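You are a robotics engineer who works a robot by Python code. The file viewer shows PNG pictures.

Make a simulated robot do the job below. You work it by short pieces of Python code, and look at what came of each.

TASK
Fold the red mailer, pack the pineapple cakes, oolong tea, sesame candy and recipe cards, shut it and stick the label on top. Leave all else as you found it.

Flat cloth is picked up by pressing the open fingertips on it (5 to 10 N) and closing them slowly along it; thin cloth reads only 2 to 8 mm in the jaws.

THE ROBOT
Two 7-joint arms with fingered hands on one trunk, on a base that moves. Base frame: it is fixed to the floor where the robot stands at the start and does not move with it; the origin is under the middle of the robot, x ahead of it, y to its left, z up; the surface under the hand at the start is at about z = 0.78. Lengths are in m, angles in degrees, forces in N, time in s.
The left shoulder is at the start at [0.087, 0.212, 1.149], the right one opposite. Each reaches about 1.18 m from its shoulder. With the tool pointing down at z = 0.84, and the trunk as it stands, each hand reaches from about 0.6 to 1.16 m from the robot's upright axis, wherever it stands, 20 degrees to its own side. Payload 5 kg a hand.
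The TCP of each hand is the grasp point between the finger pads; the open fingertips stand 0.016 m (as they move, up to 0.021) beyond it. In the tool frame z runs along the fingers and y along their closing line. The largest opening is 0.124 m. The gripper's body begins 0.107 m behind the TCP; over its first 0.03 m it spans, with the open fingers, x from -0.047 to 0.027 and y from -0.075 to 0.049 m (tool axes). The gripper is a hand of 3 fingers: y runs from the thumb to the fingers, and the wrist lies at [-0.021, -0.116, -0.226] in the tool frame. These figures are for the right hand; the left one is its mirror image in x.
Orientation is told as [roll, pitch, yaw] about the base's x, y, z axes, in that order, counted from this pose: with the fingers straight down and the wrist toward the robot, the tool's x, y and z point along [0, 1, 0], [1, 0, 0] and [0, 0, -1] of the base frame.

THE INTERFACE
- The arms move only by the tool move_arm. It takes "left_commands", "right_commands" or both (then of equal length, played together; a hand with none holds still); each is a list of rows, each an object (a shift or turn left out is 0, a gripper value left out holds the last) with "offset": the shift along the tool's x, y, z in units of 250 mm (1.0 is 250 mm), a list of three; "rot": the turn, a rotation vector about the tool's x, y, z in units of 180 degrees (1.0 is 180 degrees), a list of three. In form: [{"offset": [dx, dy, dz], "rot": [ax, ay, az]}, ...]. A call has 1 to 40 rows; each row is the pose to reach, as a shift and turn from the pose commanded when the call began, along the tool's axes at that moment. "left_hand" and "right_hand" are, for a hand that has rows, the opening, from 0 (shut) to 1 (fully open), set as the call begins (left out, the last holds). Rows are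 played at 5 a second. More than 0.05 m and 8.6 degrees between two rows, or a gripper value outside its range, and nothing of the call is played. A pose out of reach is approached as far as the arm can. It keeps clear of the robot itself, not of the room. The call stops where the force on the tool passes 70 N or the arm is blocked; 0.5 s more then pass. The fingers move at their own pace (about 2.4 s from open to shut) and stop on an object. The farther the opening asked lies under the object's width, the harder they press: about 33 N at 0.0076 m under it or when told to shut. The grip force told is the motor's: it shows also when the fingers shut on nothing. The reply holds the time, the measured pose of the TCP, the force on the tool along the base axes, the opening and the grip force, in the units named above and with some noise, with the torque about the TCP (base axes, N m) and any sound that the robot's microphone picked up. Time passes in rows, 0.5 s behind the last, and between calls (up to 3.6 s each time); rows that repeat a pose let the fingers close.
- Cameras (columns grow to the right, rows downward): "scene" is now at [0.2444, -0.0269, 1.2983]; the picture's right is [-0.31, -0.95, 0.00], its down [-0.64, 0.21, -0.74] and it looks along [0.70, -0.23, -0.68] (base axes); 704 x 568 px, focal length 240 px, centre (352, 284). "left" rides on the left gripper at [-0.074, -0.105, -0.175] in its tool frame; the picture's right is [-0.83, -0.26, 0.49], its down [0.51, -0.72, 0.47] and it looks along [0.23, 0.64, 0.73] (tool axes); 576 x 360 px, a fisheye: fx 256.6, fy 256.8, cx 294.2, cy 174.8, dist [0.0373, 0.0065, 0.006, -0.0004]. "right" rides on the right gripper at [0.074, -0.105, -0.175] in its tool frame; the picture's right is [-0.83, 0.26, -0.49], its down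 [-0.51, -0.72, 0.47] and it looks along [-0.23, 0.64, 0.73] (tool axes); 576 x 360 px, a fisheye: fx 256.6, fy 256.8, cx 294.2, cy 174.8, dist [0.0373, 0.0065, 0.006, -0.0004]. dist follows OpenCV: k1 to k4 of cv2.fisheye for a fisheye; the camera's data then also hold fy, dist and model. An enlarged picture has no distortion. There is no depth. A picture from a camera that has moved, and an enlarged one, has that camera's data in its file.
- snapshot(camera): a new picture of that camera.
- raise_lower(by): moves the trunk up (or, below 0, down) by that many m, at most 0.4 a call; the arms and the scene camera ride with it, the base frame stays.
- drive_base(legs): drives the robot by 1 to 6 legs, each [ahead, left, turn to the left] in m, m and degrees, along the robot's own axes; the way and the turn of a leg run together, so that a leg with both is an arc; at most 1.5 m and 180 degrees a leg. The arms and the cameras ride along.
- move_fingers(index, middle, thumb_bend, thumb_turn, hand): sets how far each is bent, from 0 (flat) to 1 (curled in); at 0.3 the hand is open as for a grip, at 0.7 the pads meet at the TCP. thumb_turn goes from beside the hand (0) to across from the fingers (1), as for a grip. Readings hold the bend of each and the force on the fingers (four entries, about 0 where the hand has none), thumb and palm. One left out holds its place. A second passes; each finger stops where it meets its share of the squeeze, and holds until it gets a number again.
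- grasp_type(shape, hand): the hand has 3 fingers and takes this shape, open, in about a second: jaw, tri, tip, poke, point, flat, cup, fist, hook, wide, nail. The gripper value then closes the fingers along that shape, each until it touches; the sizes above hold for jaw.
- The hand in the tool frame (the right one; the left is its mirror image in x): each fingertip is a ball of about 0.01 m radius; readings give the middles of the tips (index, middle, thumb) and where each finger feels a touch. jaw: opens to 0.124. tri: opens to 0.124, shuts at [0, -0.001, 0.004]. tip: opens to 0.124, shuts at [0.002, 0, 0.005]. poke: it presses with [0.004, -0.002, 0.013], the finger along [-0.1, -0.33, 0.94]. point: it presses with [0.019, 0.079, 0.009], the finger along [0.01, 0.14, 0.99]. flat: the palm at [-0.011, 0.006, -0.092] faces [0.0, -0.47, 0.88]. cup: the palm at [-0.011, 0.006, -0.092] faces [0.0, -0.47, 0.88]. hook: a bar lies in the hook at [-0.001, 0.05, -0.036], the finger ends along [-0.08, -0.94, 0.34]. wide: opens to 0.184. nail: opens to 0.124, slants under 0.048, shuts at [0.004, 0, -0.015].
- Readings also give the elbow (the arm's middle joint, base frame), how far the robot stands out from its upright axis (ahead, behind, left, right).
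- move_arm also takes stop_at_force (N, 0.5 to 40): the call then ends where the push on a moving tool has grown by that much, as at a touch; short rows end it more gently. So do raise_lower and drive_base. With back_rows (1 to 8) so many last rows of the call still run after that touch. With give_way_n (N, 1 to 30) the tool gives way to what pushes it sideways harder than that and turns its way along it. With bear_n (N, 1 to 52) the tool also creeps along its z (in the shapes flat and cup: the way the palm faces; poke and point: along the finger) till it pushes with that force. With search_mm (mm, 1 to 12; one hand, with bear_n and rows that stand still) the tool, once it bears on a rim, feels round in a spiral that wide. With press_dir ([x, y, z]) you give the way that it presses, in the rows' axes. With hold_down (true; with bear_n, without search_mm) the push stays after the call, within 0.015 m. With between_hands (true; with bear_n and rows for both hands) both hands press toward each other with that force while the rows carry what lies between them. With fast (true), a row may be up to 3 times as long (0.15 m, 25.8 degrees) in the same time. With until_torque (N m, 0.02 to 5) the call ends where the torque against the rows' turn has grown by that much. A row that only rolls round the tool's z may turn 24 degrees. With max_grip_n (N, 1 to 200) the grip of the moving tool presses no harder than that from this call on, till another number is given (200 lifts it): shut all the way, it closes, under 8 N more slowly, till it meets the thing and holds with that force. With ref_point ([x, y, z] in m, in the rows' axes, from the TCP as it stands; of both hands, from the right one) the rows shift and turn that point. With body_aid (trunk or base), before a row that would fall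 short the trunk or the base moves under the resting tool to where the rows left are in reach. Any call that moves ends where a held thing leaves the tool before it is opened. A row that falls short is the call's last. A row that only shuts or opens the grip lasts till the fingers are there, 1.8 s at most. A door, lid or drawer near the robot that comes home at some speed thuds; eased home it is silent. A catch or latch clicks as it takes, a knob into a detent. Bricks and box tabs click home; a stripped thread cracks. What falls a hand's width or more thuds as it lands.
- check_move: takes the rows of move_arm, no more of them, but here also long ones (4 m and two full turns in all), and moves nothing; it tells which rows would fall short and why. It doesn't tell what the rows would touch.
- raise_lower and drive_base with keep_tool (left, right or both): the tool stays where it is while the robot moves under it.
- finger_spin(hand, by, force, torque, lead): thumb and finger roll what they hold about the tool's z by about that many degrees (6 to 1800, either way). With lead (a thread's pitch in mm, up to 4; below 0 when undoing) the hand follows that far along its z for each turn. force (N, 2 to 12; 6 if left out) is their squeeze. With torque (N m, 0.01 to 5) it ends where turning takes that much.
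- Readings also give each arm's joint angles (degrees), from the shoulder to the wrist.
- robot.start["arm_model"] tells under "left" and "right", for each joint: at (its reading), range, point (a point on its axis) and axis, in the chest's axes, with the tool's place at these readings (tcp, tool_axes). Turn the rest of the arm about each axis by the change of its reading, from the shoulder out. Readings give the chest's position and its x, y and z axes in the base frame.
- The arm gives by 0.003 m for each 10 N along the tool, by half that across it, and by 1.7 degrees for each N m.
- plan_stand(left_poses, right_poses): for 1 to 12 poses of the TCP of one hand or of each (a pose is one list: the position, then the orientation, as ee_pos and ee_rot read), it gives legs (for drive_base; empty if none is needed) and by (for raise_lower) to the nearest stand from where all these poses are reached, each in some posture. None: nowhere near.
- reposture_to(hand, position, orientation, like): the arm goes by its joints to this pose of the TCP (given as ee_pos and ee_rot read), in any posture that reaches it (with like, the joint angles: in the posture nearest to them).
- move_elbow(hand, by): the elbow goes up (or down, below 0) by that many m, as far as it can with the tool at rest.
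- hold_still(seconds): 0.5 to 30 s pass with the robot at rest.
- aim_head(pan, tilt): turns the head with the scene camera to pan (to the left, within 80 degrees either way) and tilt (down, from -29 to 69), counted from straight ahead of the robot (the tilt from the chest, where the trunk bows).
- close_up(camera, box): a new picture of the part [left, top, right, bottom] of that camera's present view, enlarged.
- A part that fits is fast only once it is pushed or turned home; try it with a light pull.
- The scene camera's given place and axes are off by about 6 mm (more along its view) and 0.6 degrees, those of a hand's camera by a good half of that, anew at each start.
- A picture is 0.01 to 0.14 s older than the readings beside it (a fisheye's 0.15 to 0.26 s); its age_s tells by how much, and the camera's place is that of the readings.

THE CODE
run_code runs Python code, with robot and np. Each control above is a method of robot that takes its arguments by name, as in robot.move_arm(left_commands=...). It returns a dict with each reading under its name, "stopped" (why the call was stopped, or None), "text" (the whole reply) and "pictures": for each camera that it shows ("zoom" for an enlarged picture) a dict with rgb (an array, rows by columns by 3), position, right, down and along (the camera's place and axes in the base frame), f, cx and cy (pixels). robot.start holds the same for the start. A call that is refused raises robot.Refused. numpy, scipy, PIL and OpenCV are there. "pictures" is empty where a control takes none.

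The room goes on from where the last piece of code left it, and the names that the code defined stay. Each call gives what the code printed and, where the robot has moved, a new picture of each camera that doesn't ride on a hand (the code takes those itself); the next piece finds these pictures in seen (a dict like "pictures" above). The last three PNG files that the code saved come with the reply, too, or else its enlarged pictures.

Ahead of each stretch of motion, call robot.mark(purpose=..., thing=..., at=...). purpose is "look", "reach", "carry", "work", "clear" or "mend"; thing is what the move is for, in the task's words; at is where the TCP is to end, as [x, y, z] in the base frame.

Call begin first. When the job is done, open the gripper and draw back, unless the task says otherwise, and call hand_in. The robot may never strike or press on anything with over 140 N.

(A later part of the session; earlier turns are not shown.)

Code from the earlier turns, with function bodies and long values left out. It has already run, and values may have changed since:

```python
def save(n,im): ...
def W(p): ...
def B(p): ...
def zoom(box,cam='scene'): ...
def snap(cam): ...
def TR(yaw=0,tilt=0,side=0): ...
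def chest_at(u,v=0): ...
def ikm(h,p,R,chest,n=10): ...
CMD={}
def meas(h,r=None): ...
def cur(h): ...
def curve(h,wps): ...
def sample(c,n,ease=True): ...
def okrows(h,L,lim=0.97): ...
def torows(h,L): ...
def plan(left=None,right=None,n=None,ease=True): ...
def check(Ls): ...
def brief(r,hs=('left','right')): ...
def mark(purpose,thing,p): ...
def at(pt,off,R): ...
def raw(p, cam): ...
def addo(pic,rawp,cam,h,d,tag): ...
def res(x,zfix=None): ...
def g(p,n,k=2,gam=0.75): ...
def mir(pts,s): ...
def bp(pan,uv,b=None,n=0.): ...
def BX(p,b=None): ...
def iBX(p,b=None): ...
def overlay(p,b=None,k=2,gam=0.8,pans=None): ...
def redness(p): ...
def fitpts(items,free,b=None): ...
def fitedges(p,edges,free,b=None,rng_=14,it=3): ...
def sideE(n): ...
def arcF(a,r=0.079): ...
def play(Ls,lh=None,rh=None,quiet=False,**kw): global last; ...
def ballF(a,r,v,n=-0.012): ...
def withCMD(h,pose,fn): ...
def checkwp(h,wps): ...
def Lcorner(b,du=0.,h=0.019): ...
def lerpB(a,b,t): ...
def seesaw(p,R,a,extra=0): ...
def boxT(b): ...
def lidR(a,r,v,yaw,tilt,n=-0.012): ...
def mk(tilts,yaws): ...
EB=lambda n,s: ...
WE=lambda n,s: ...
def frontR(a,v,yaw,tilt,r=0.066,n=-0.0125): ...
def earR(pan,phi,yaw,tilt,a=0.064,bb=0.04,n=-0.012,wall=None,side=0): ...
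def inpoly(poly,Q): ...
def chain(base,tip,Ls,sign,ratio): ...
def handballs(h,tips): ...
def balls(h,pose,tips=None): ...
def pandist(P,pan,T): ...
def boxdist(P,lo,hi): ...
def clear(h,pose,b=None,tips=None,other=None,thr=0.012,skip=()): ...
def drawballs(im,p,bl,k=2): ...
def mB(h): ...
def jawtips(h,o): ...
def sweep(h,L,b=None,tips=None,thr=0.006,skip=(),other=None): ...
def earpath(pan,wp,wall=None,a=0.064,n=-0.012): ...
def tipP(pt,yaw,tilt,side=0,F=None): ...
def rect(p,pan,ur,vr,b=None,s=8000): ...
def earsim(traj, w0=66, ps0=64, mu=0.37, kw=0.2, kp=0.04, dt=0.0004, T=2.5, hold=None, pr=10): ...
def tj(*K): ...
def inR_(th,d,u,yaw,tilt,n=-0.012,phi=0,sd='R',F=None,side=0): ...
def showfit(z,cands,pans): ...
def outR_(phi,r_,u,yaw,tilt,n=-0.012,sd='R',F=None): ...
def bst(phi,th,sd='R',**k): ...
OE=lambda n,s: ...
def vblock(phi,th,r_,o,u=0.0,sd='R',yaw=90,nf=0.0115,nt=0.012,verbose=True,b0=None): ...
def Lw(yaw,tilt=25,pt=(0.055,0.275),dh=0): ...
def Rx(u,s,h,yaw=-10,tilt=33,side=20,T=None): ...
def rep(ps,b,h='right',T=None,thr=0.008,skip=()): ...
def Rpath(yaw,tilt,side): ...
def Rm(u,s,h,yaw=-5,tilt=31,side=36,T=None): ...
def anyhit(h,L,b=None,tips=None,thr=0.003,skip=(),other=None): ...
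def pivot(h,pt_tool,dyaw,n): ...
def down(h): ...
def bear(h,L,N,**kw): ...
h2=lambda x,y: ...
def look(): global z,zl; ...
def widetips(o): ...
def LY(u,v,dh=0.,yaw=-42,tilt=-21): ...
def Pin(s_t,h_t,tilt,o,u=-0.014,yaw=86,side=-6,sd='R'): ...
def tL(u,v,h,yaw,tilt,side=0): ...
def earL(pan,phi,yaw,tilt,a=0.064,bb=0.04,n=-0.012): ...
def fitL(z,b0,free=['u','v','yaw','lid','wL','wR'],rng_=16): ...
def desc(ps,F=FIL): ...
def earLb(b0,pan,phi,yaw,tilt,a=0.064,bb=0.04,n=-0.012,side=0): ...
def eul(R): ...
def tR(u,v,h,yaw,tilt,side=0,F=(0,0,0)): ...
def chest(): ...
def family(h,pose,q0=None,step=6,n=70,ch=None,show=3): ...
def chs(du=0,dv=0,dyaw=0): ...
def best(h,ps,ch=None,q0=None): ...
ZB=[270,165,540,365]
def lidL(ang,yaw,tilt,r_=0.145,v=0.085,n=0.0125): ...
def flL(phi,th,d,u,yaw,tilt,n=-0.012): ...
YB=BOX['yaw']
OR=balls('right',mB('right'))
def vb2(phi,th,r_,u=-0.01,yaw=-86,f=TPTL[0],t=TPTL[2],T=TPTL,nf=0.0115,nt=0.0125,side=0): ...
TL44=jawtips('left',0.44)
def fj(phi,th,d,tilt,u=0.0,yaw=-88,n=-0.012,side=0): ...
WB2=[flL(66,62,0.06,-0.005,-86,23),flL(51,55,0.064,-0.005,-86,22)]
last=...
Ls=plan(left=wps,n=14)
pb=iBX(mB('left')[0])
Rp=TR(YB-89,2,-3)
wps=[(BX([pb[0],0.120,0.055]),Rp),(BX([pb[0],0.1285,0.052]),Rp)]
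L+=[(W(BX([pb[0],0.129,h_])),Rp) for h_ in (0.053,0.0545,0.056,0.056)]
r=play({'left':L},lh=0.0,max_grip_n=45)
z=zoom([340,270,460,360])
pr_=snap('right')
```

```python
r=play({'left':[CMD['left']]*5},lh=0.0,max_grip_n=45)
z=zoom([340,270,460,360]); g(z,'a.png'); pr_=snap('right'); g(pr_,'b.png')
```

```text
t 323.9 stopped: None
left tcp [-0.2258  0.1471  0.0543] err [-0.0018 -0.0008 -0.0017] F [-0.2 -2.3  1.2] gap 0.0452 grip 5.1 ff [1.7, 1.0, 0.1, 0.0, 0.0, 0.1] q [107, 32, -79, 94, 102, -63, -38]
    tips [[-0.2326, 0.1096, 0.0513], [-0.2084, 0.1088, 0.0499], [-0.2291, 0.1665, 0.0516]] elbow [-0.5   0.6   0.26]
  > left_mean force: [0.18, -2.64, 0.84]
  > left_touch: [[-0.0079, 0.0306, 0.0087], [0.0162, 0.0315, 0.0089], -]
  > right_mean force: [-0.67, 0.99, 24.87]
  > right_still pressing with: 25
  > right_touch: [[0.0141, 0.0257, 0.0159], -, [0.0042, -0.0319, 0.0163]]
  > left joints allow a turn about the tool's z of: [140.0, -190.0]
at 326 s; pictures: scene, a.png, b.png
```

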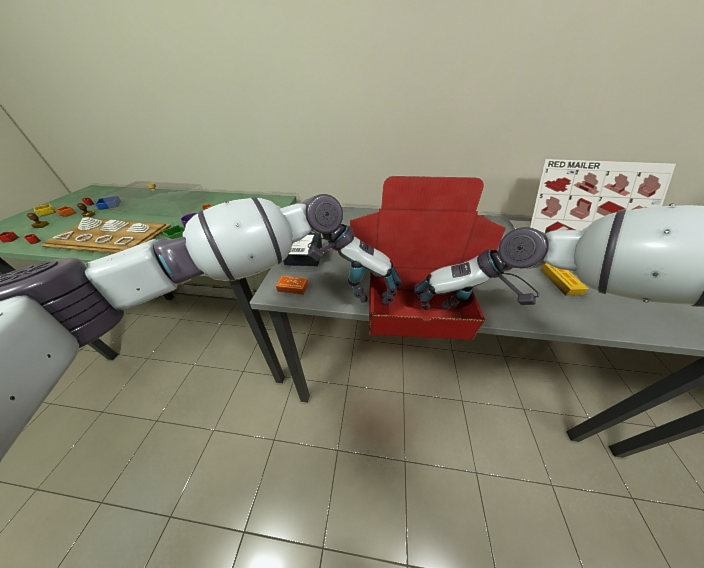

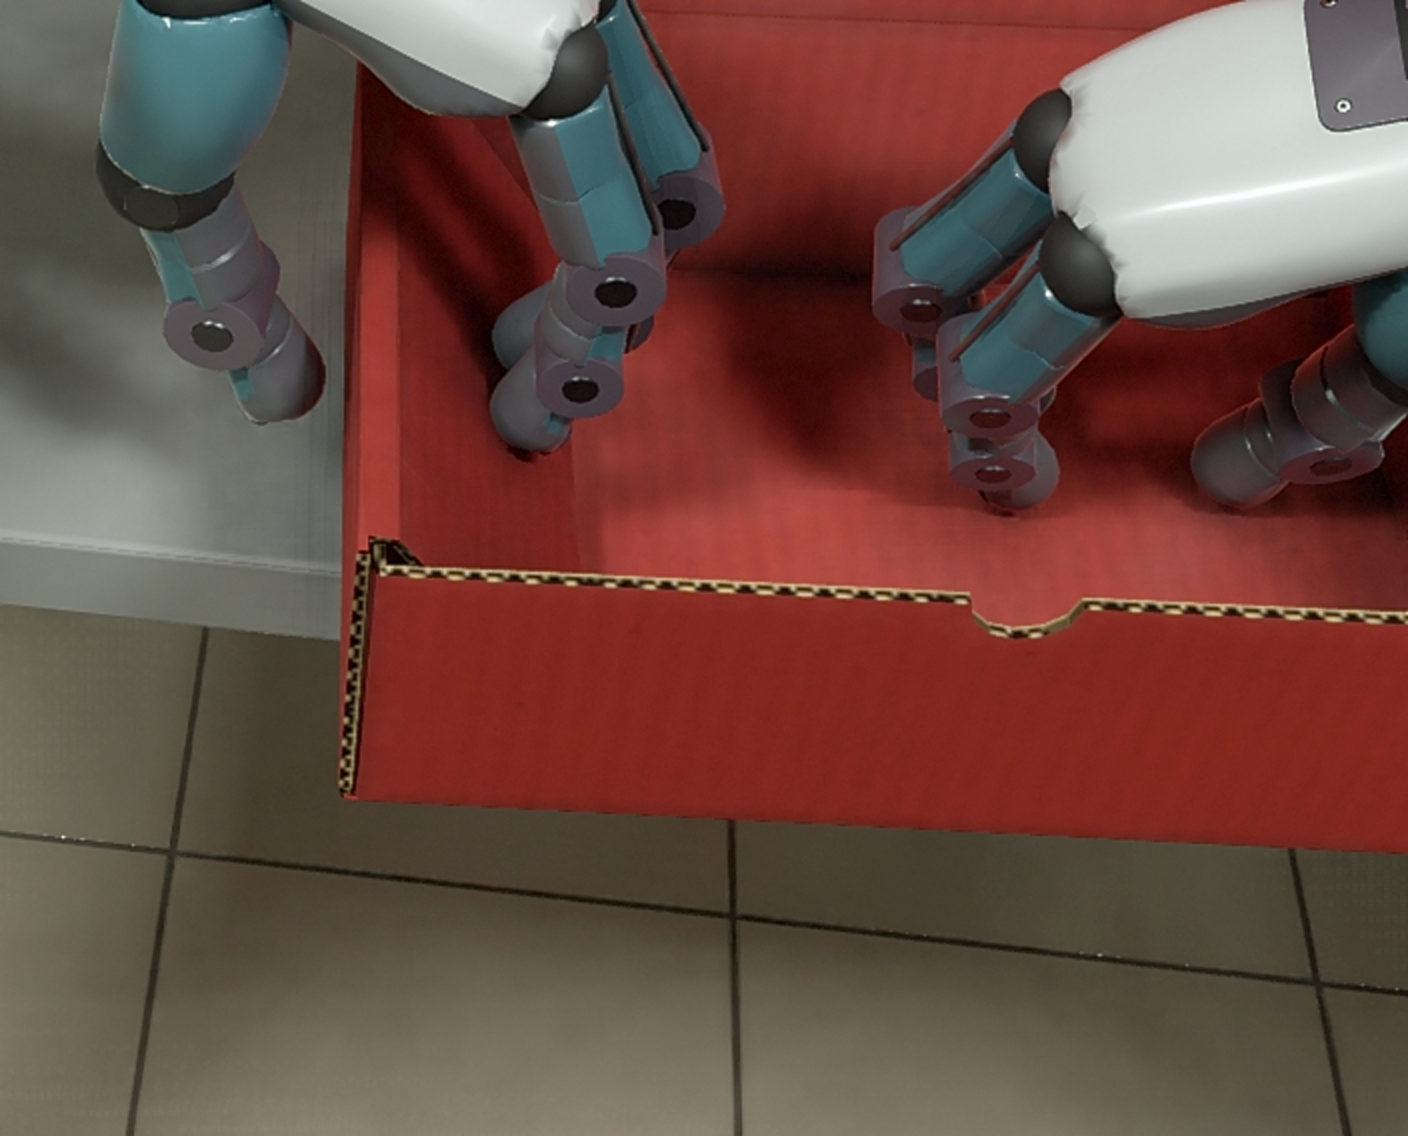

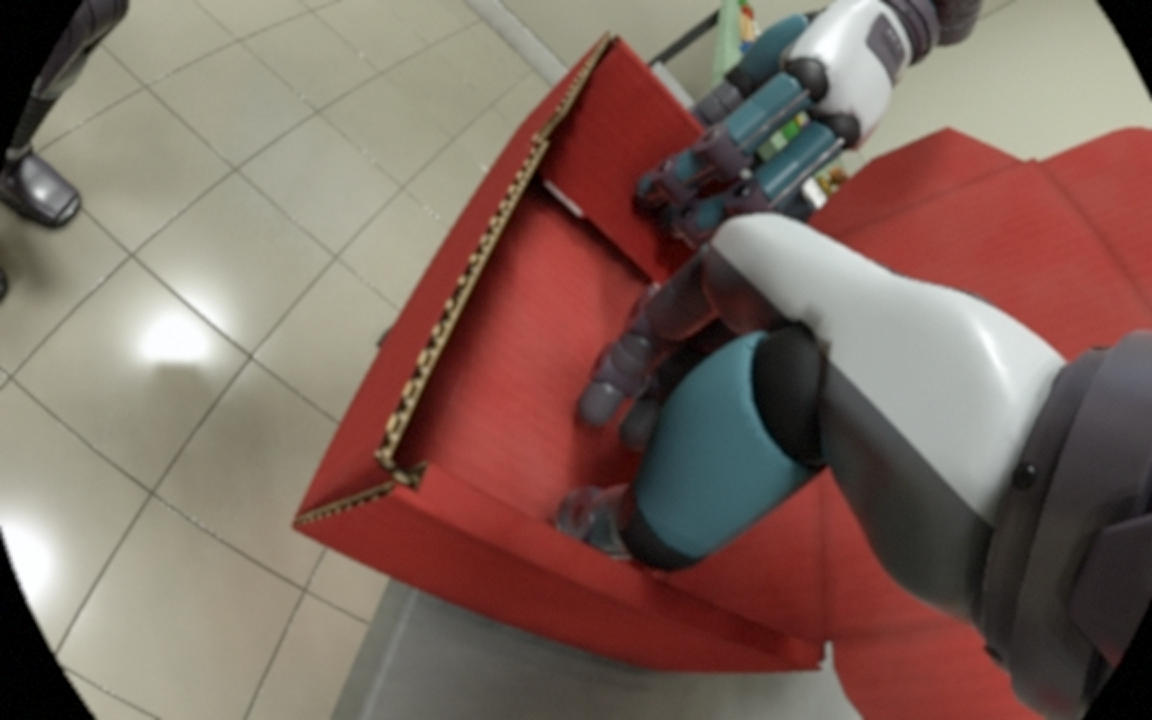

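```python
pb=iBX(B(CMD['left'][0])); print(pb)
L=[(W(BX([pb[0],v_,h_])),Rp) for v_,h_ in [(0.1235,0.053),(0.1225,0.052),(0.1225,0.052),(0.123,0.052),(0.1245,0.053),(0.126,0.054),(0.127,0.0555),(0.1275,0.056),(0.1275,0.056)]]
r=play({'left':L},lh=0.0,max_grip_n=45)
z=zoom([340,270,460,360]); g(z,'a.png'); pr_=snap('right'); g(pr_,'b.png')
```

```text
[-0.00377442  0.129       0.056     ]
t 329.6 stopped: None
left tcp [-0.2253  0.1466  0.0544] err [-0.0014  0.0002 -0.0016] F [ 0.6 -2.8  0.6] gap 0.0433 grip 4.8 ff [1.7, 0.8, 0.0, 0.1, 0.0, 0.0] q [107, 32, -79, 93, 102, -63, -38]
    tips [[-0.2319, 0.1102, 0.051], [-0.207, 0.1094, 0.0496], [-0.2275, 0.1654, 0.0516]] elbow [-0.5   0.6   0.25]
  > left_touch: [[-0.0081, 0.0297, 0.0086], [0.0158, 0.031, 0.009], -]
  > right_still pressing with: 25
  > right_touch: [[0.013, 0.0262, 0.0162], -, [0.0043, -0.0308, 0.0159]]
  > left joints allow a turn about the tool's z of: [140.0, -190.0]
at 331 s; pictures: scene, a.png, b.png
```

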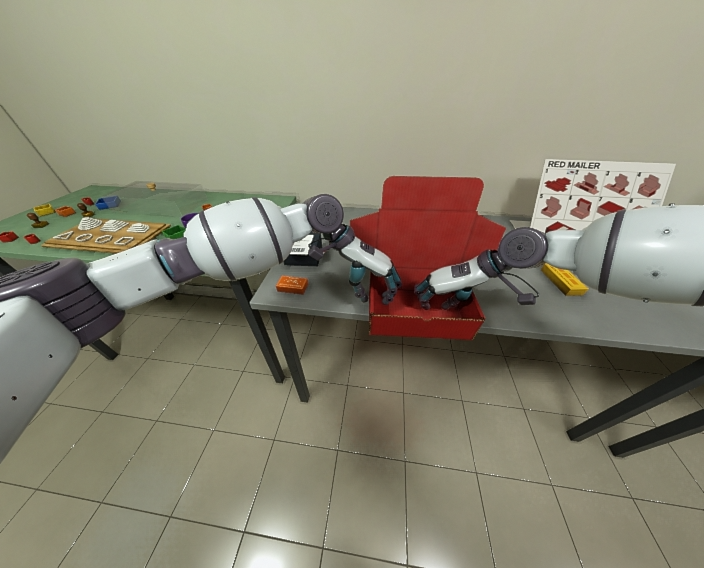

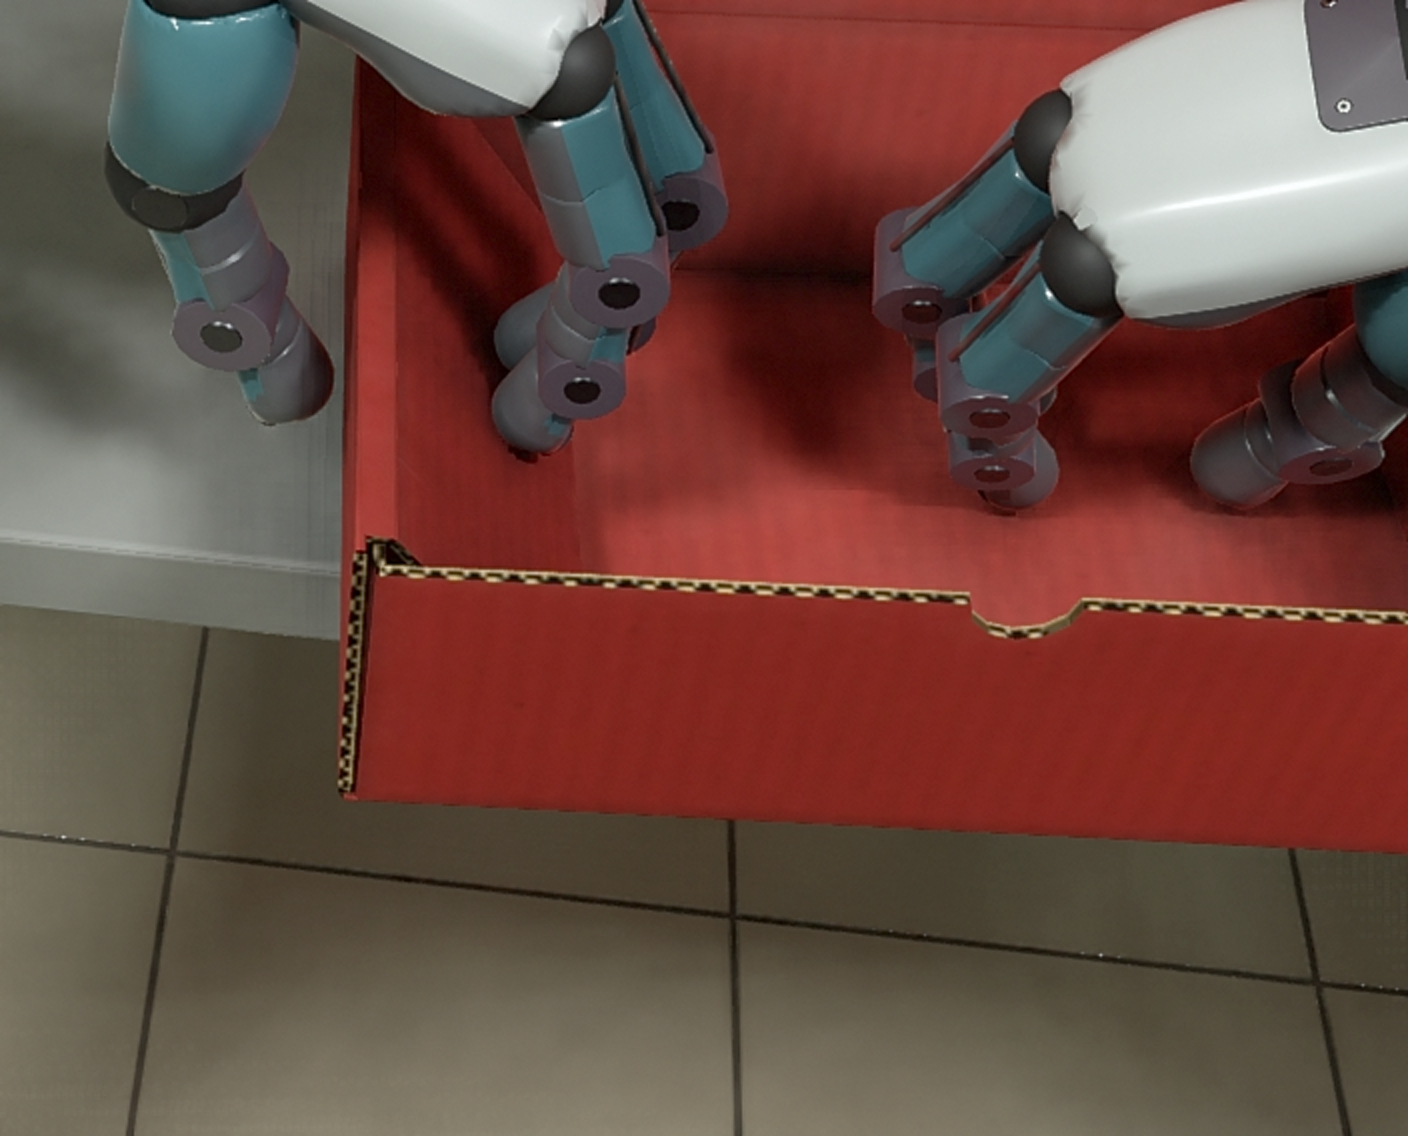

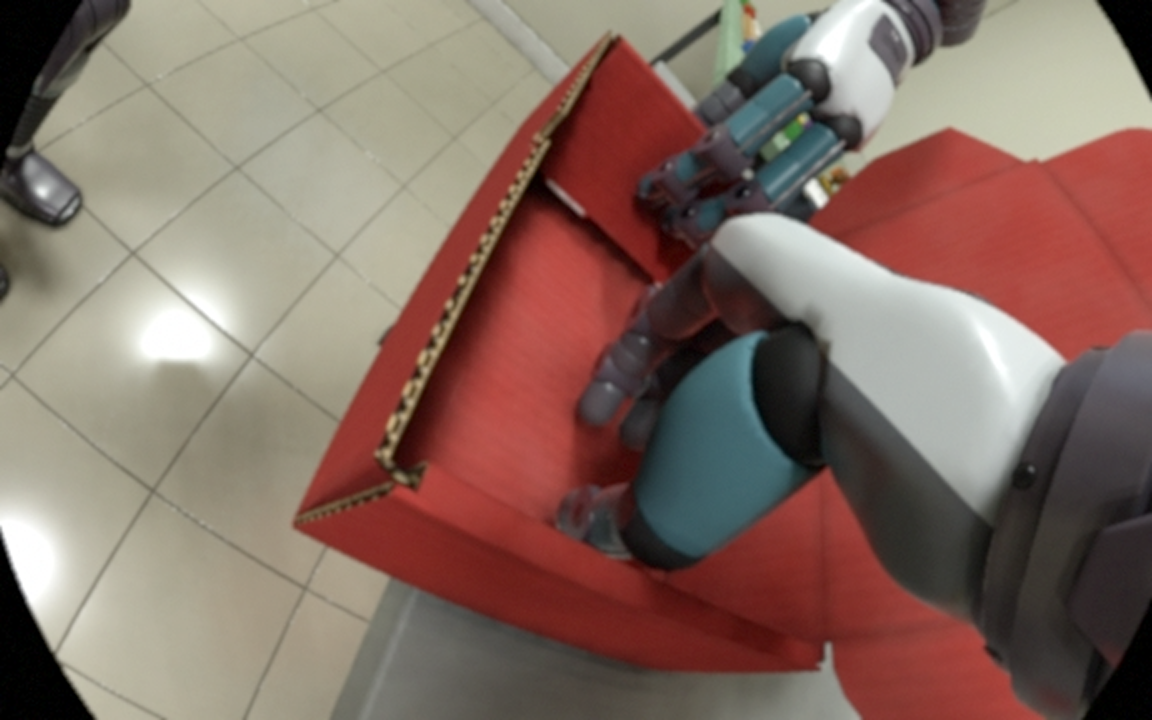

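```python
print(last['left_bend'])
r=robot.move_fingers(index=0.72,middle=0.72,hand='left'); last=r; brief(r,['left']); print(r['left_bend'])
z=zoom([340,270,460,360]); g(z,'a.png'); pr_=snap('right'); g(pr_,'b.png')
```

```text
[0.53, 0.52, 0.62, 1.0]
t 333.9 stopped: None
left tcp [-0.2252  0.1465  0.0545] err [-0.0012  0.0001 -0.0015] F [-0.2 -3.6 -0.3] gap 0.0329 grip 1.6 ff [2.4, 0.7, 0.0, 0.0, 0.1, 0.0] q [107, 32, -79, 93, 102, -63, -38]
    tips [[-0.2319, 0.1181, 0.0486], [-0.2088, 0.1167, 0.0475], [-0.2273, 0.1653, 0.0517]] elbow [-0.5   0.6   0.25]
  > left_mean force: [1.29, -3.27, 0.16]
  > left_touch: [[-0.0082, 0.0208, 0.0095], [0.016, 0.0207, 0.0108], -]
  > right_mean force: [-0.38, 1.16, 25.34]
  > right_still pressing with: 25
  > right_touch: [[0.0144, 0.026, 0.0157], -, [0.0051, -0.0307, 0.0163]]
[0.57, 0.56, 0.62, 1.0]
at 334 s; pictures: scene, a.png, b.png
```

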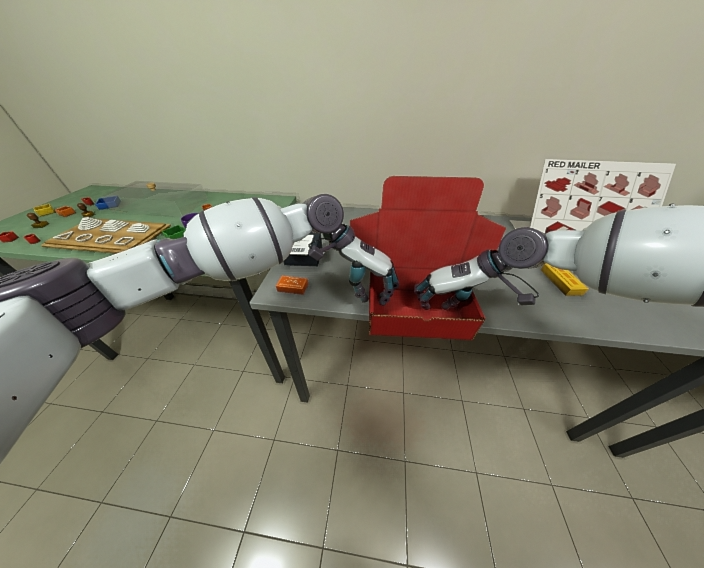

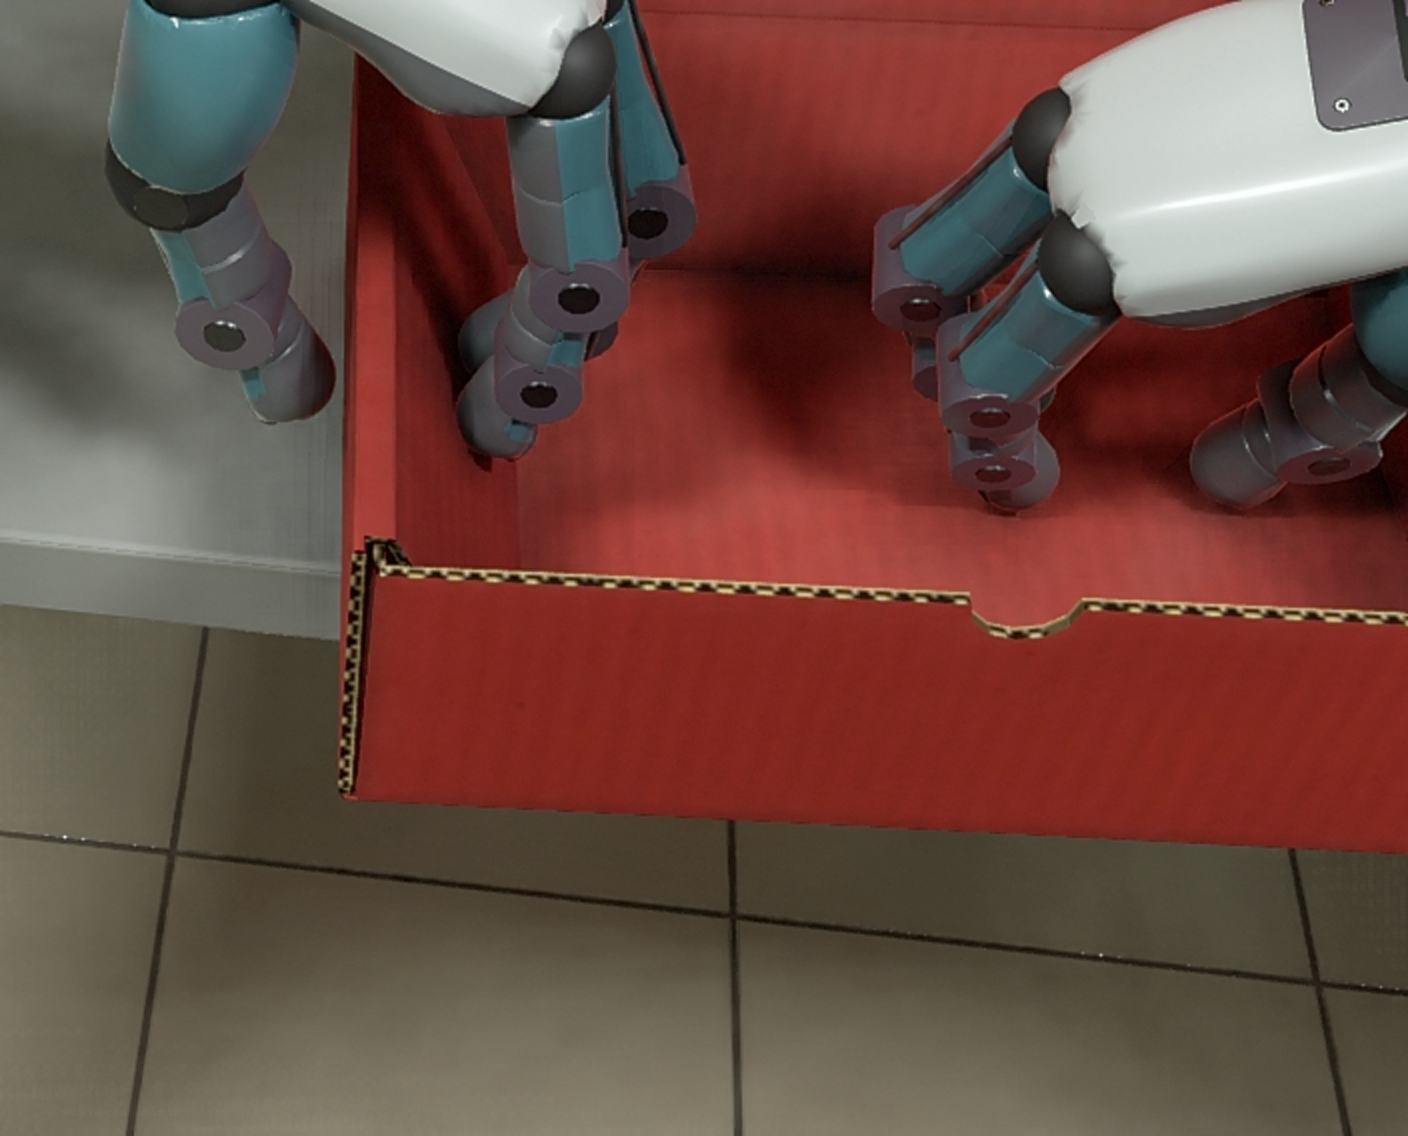

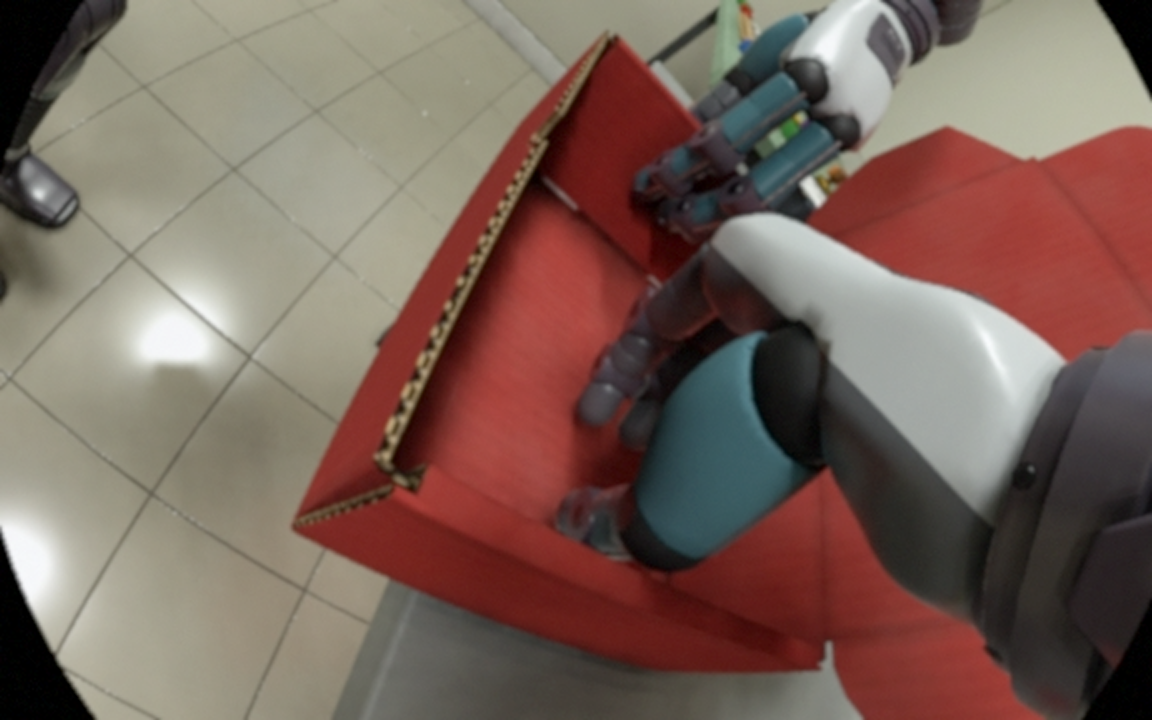

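```python
L=[(W(BX([pb[0],v_,h_])),Rp) for v_,h_ in [(0.1265,0.056),(0.126,0.056),(0.126,0.056),(0.126,0.057),(0.1265,0.058),(0.127,0.059),(0.127,0.0595),(0.127,0.0595),(0.127,0.0595),(0.127,0.0595)]]
r=play({'left':L},lh=0.0,max_grip_n=45); print(r['left_bend'])
z=zoom([340,270,460,360]); g(z,'a.png'); pr_=snap('right'); g(pr_,'b.png')
```

```text
t 336.4 stopped: None
left tcp [-0.224   0.1461  0.0556] err [-0.0001  0.0002 -0.0039] F [ 0.1 -2.3 -5.5] gap 0.0169 grip 32.9 ff [18.3, 7.4, 0.0, 0.0, 25.6, 0.1] q [107, 32, -78, 93, 102, -63, -38]
    tips [[-0.2314, 0.1251, 0.0516], [-0.2069, 0.1262, 0.0521], [-0.225, 0.159, 0.052]] elbow [-0.5   0.6   0.25]
  > left_mean force: [0.28, -2.12, -6.09]
  > left_touch: [[-0.0084, 0.014, 0.0068], [0.0164, 0.0135, 0.0059], [-0.0003, -0.0045, 0.0031]]
  > right_mean force: [-1.05, 0.21, 25.86]
  > right_still pressing with: 25
  > right_touch: [[0.0119, 0.0255, 0.0167], -, [0.0053, -0.0312, 0.0165]]
  > left joints allow a turn about the tool's z of: [140.0, -190.0]
[0.63, 0.63, 0.67, 1.0]
at 336 s; pictures: scene, a.png, b.png
```

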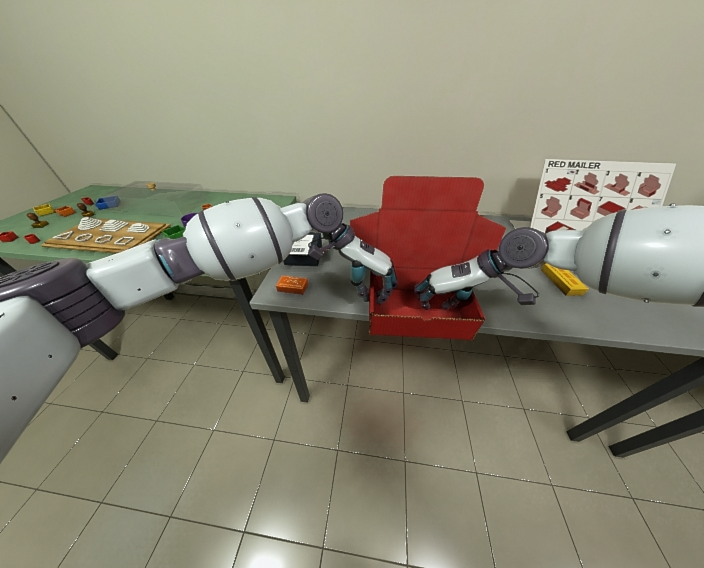

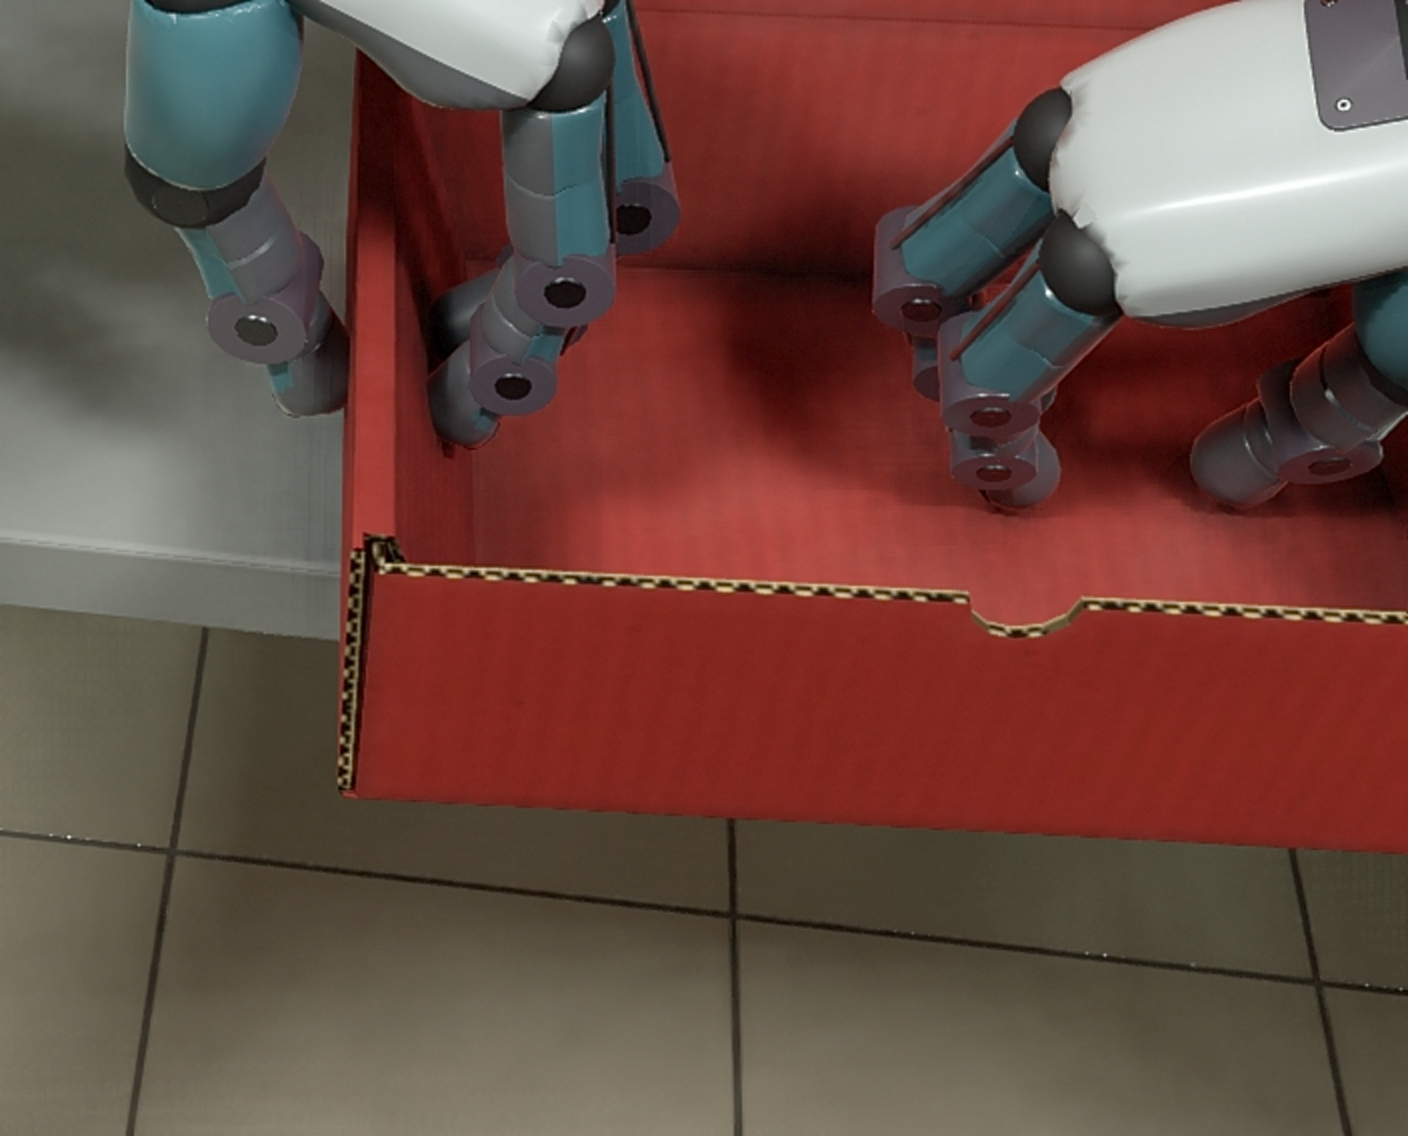

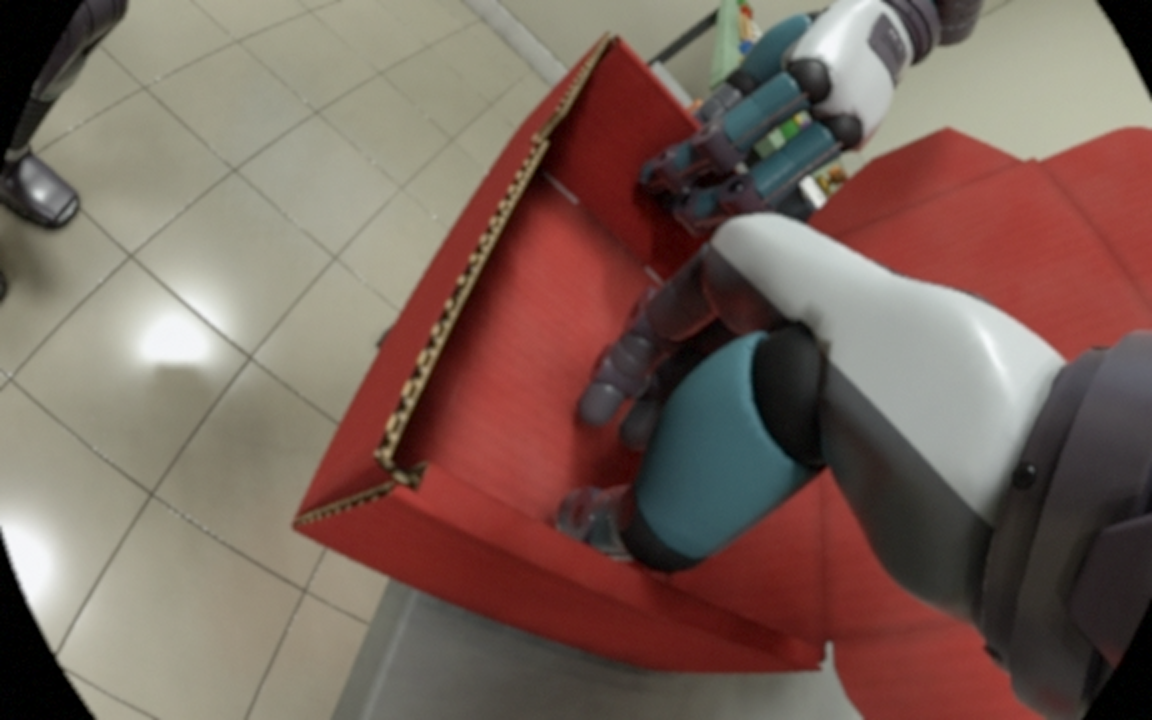

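```python
zr=zoom([250,60,360,160],'right'); g(zr,'a.png')
zl=snap('left'); g(zl,'b.png')
save('c.png',overlay(zr,bst(90,180,'L'),pans=['base','inL','front']))
```

```text
at 336 s; pictures: a.png, b.png, c.png
```

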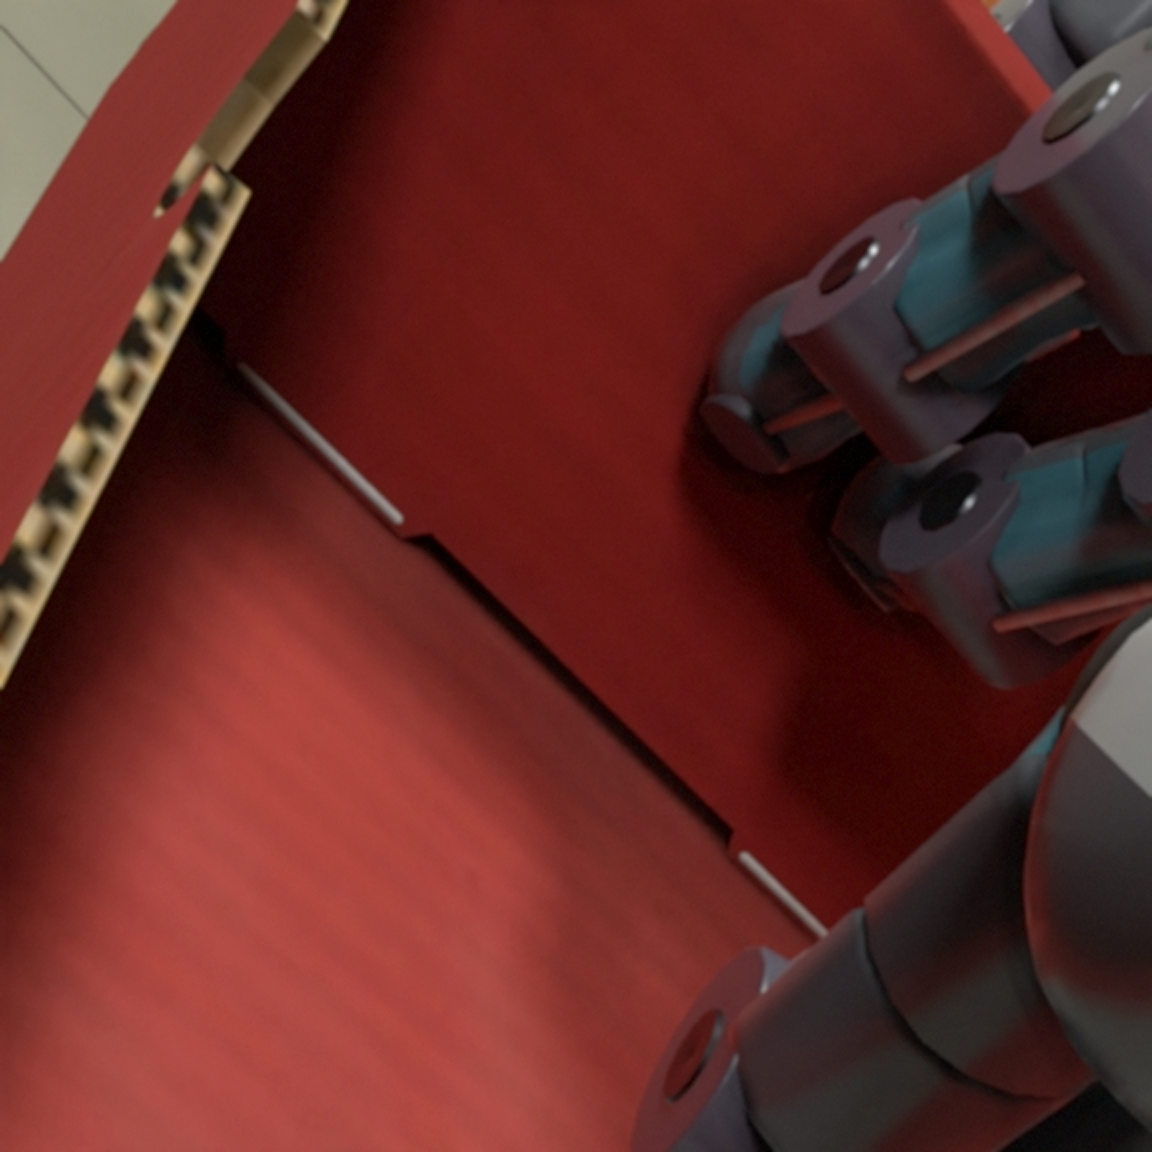

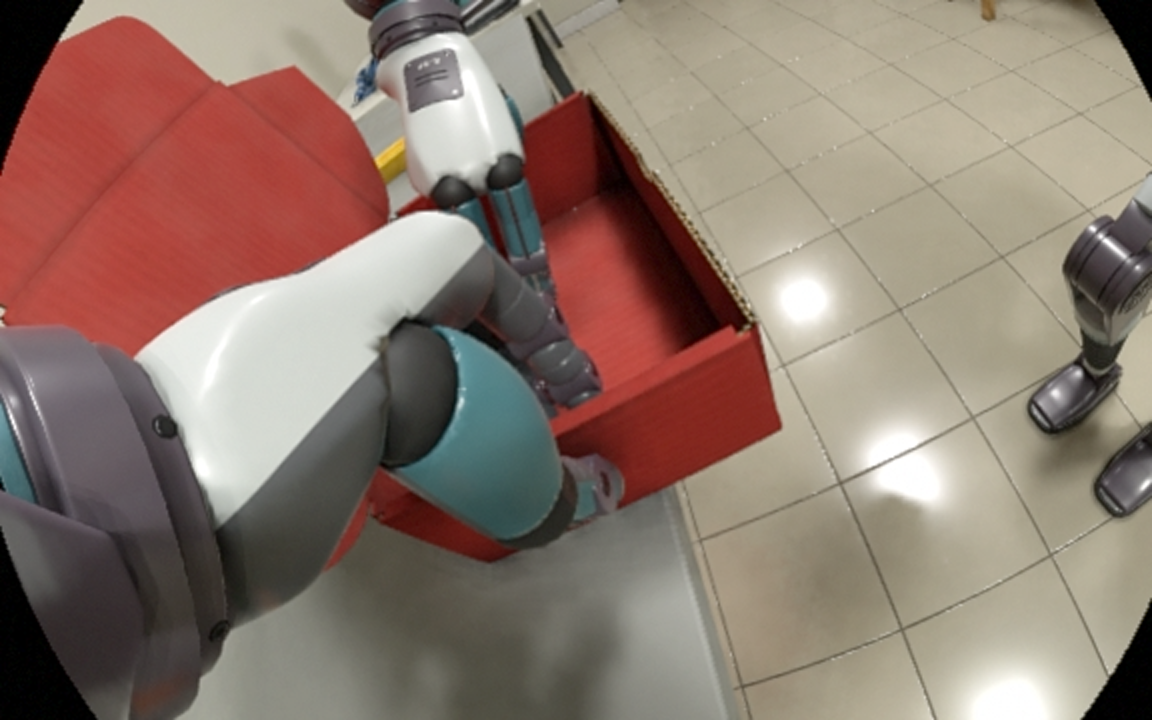

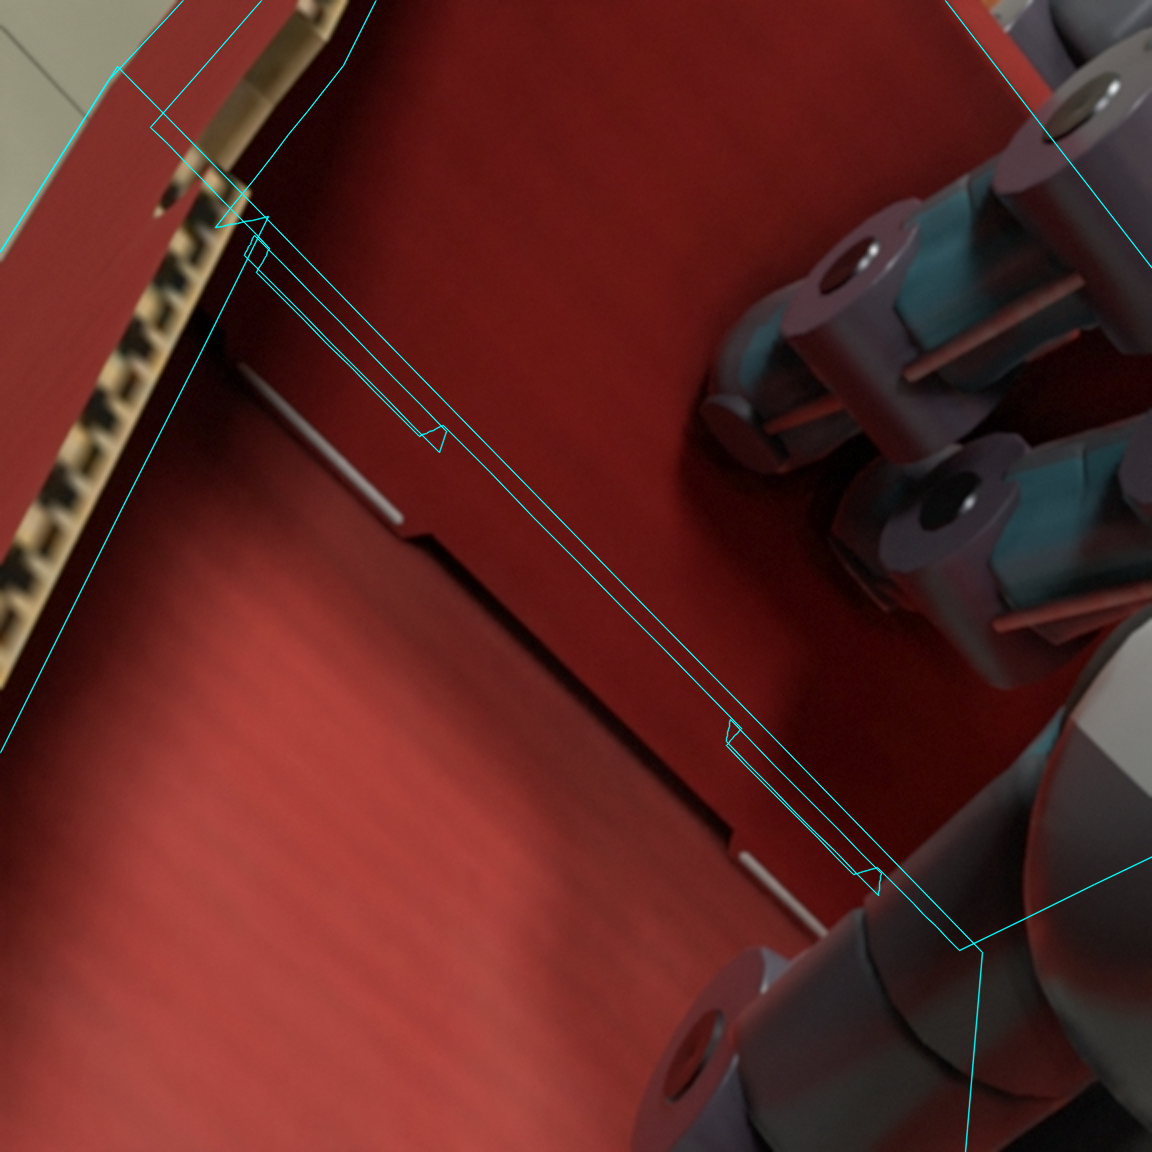

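```python
L=[(W(BX([pb[0],v_,h_])),Rp) for v_,h_ in [(0.1268,0.056),(0.1265,0.052),(0.126,0.046),(0.1255,0.040),(0.125,0.034),(0.1245,0.030),(0.1245,0.030)]]
r=play({'left':L},max_grip_n=7)
if not r['stopped']:
    L=[(W(BX([pb[0],v_,h_])),Rp) for v_,h_ in [(0.125,0.030),(0.126,0.031),(0.1265,0.032),(0.127,0.033),(0.1275,0.033),(0.1275,0.033)]]
    r=play({'left':L},lh=0.0,max_grip_n=45)
zr=zoom([250,60,360,160],'right'); g(zr,'a.png'); z=zoom([340,270,460,360]); g(z,'b.png')
```

```text
t 338.0 stopped: None
left tcp [-0.2242  0.1425  0.0395] err [-0.0004 -0.0009  0.0095] F [ 0.2  2.5 14.6] gap 0.0185 grip 6.8 ff [9.9, 1.6, 0.0, 0.0, 10.7, 0.1] q [106, 31, -79, 93, 101, -62, -38]
    tips [[-0.2315, 0.1206, 0.0353], [-0.206, 0.1209, 0.0363], [-0.2243, 0.16, 0.0345]] elbow [-0.5   0.6   0.25]
  > left_touch: [[-0.009, 0.0146, 0.0074], [0.0164, 0.0147, 0.0059], [0.0003, -0.0087, 0.0042]]
  > right_still pressing with: 25
  > right_touch: [[0.0136, 0.0255, 0.0159], -, [0.0041, -0.0306, 0.0166]]
  > left joints allow a turn about the tool's z of: [140.0, -190.0]
t 339.6 stopped: None
left tcp [-0.2235  0.1501  0.0367] err [0.0004 0.0037 0.0037] F [0.4 5.7 7.5] gap 0.0143 grip 32.7 ff [17.4, 3.7, 0.0, 0.0, 26.5, 0.0] q [106, 32, -79, 93, 101, -62, -39]
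    tips [[-0.2315, 0.1345, 0.0336], [-0.2072, 0.135, 0.0341], [-0.2244, 0.159, 0.0355]] elbow [-0.5   0.6   0.25]
  > left_touch: [[-0.0085, 0.0081, 0.0022], [0.015, 0.0081, 0.0017], [-0.0004, -0.0013, 0.0018]]
  > right_still pressing with: 25
  > right_touch: [[0.0144, 0.025, 0.0158], -, [0.0046, -0.0309, 0.0157]]
  > left joints allow a turn about the tool's z of: [140.0, -190.0]
at 340 s; pictures: scene, a.png, b.png
```

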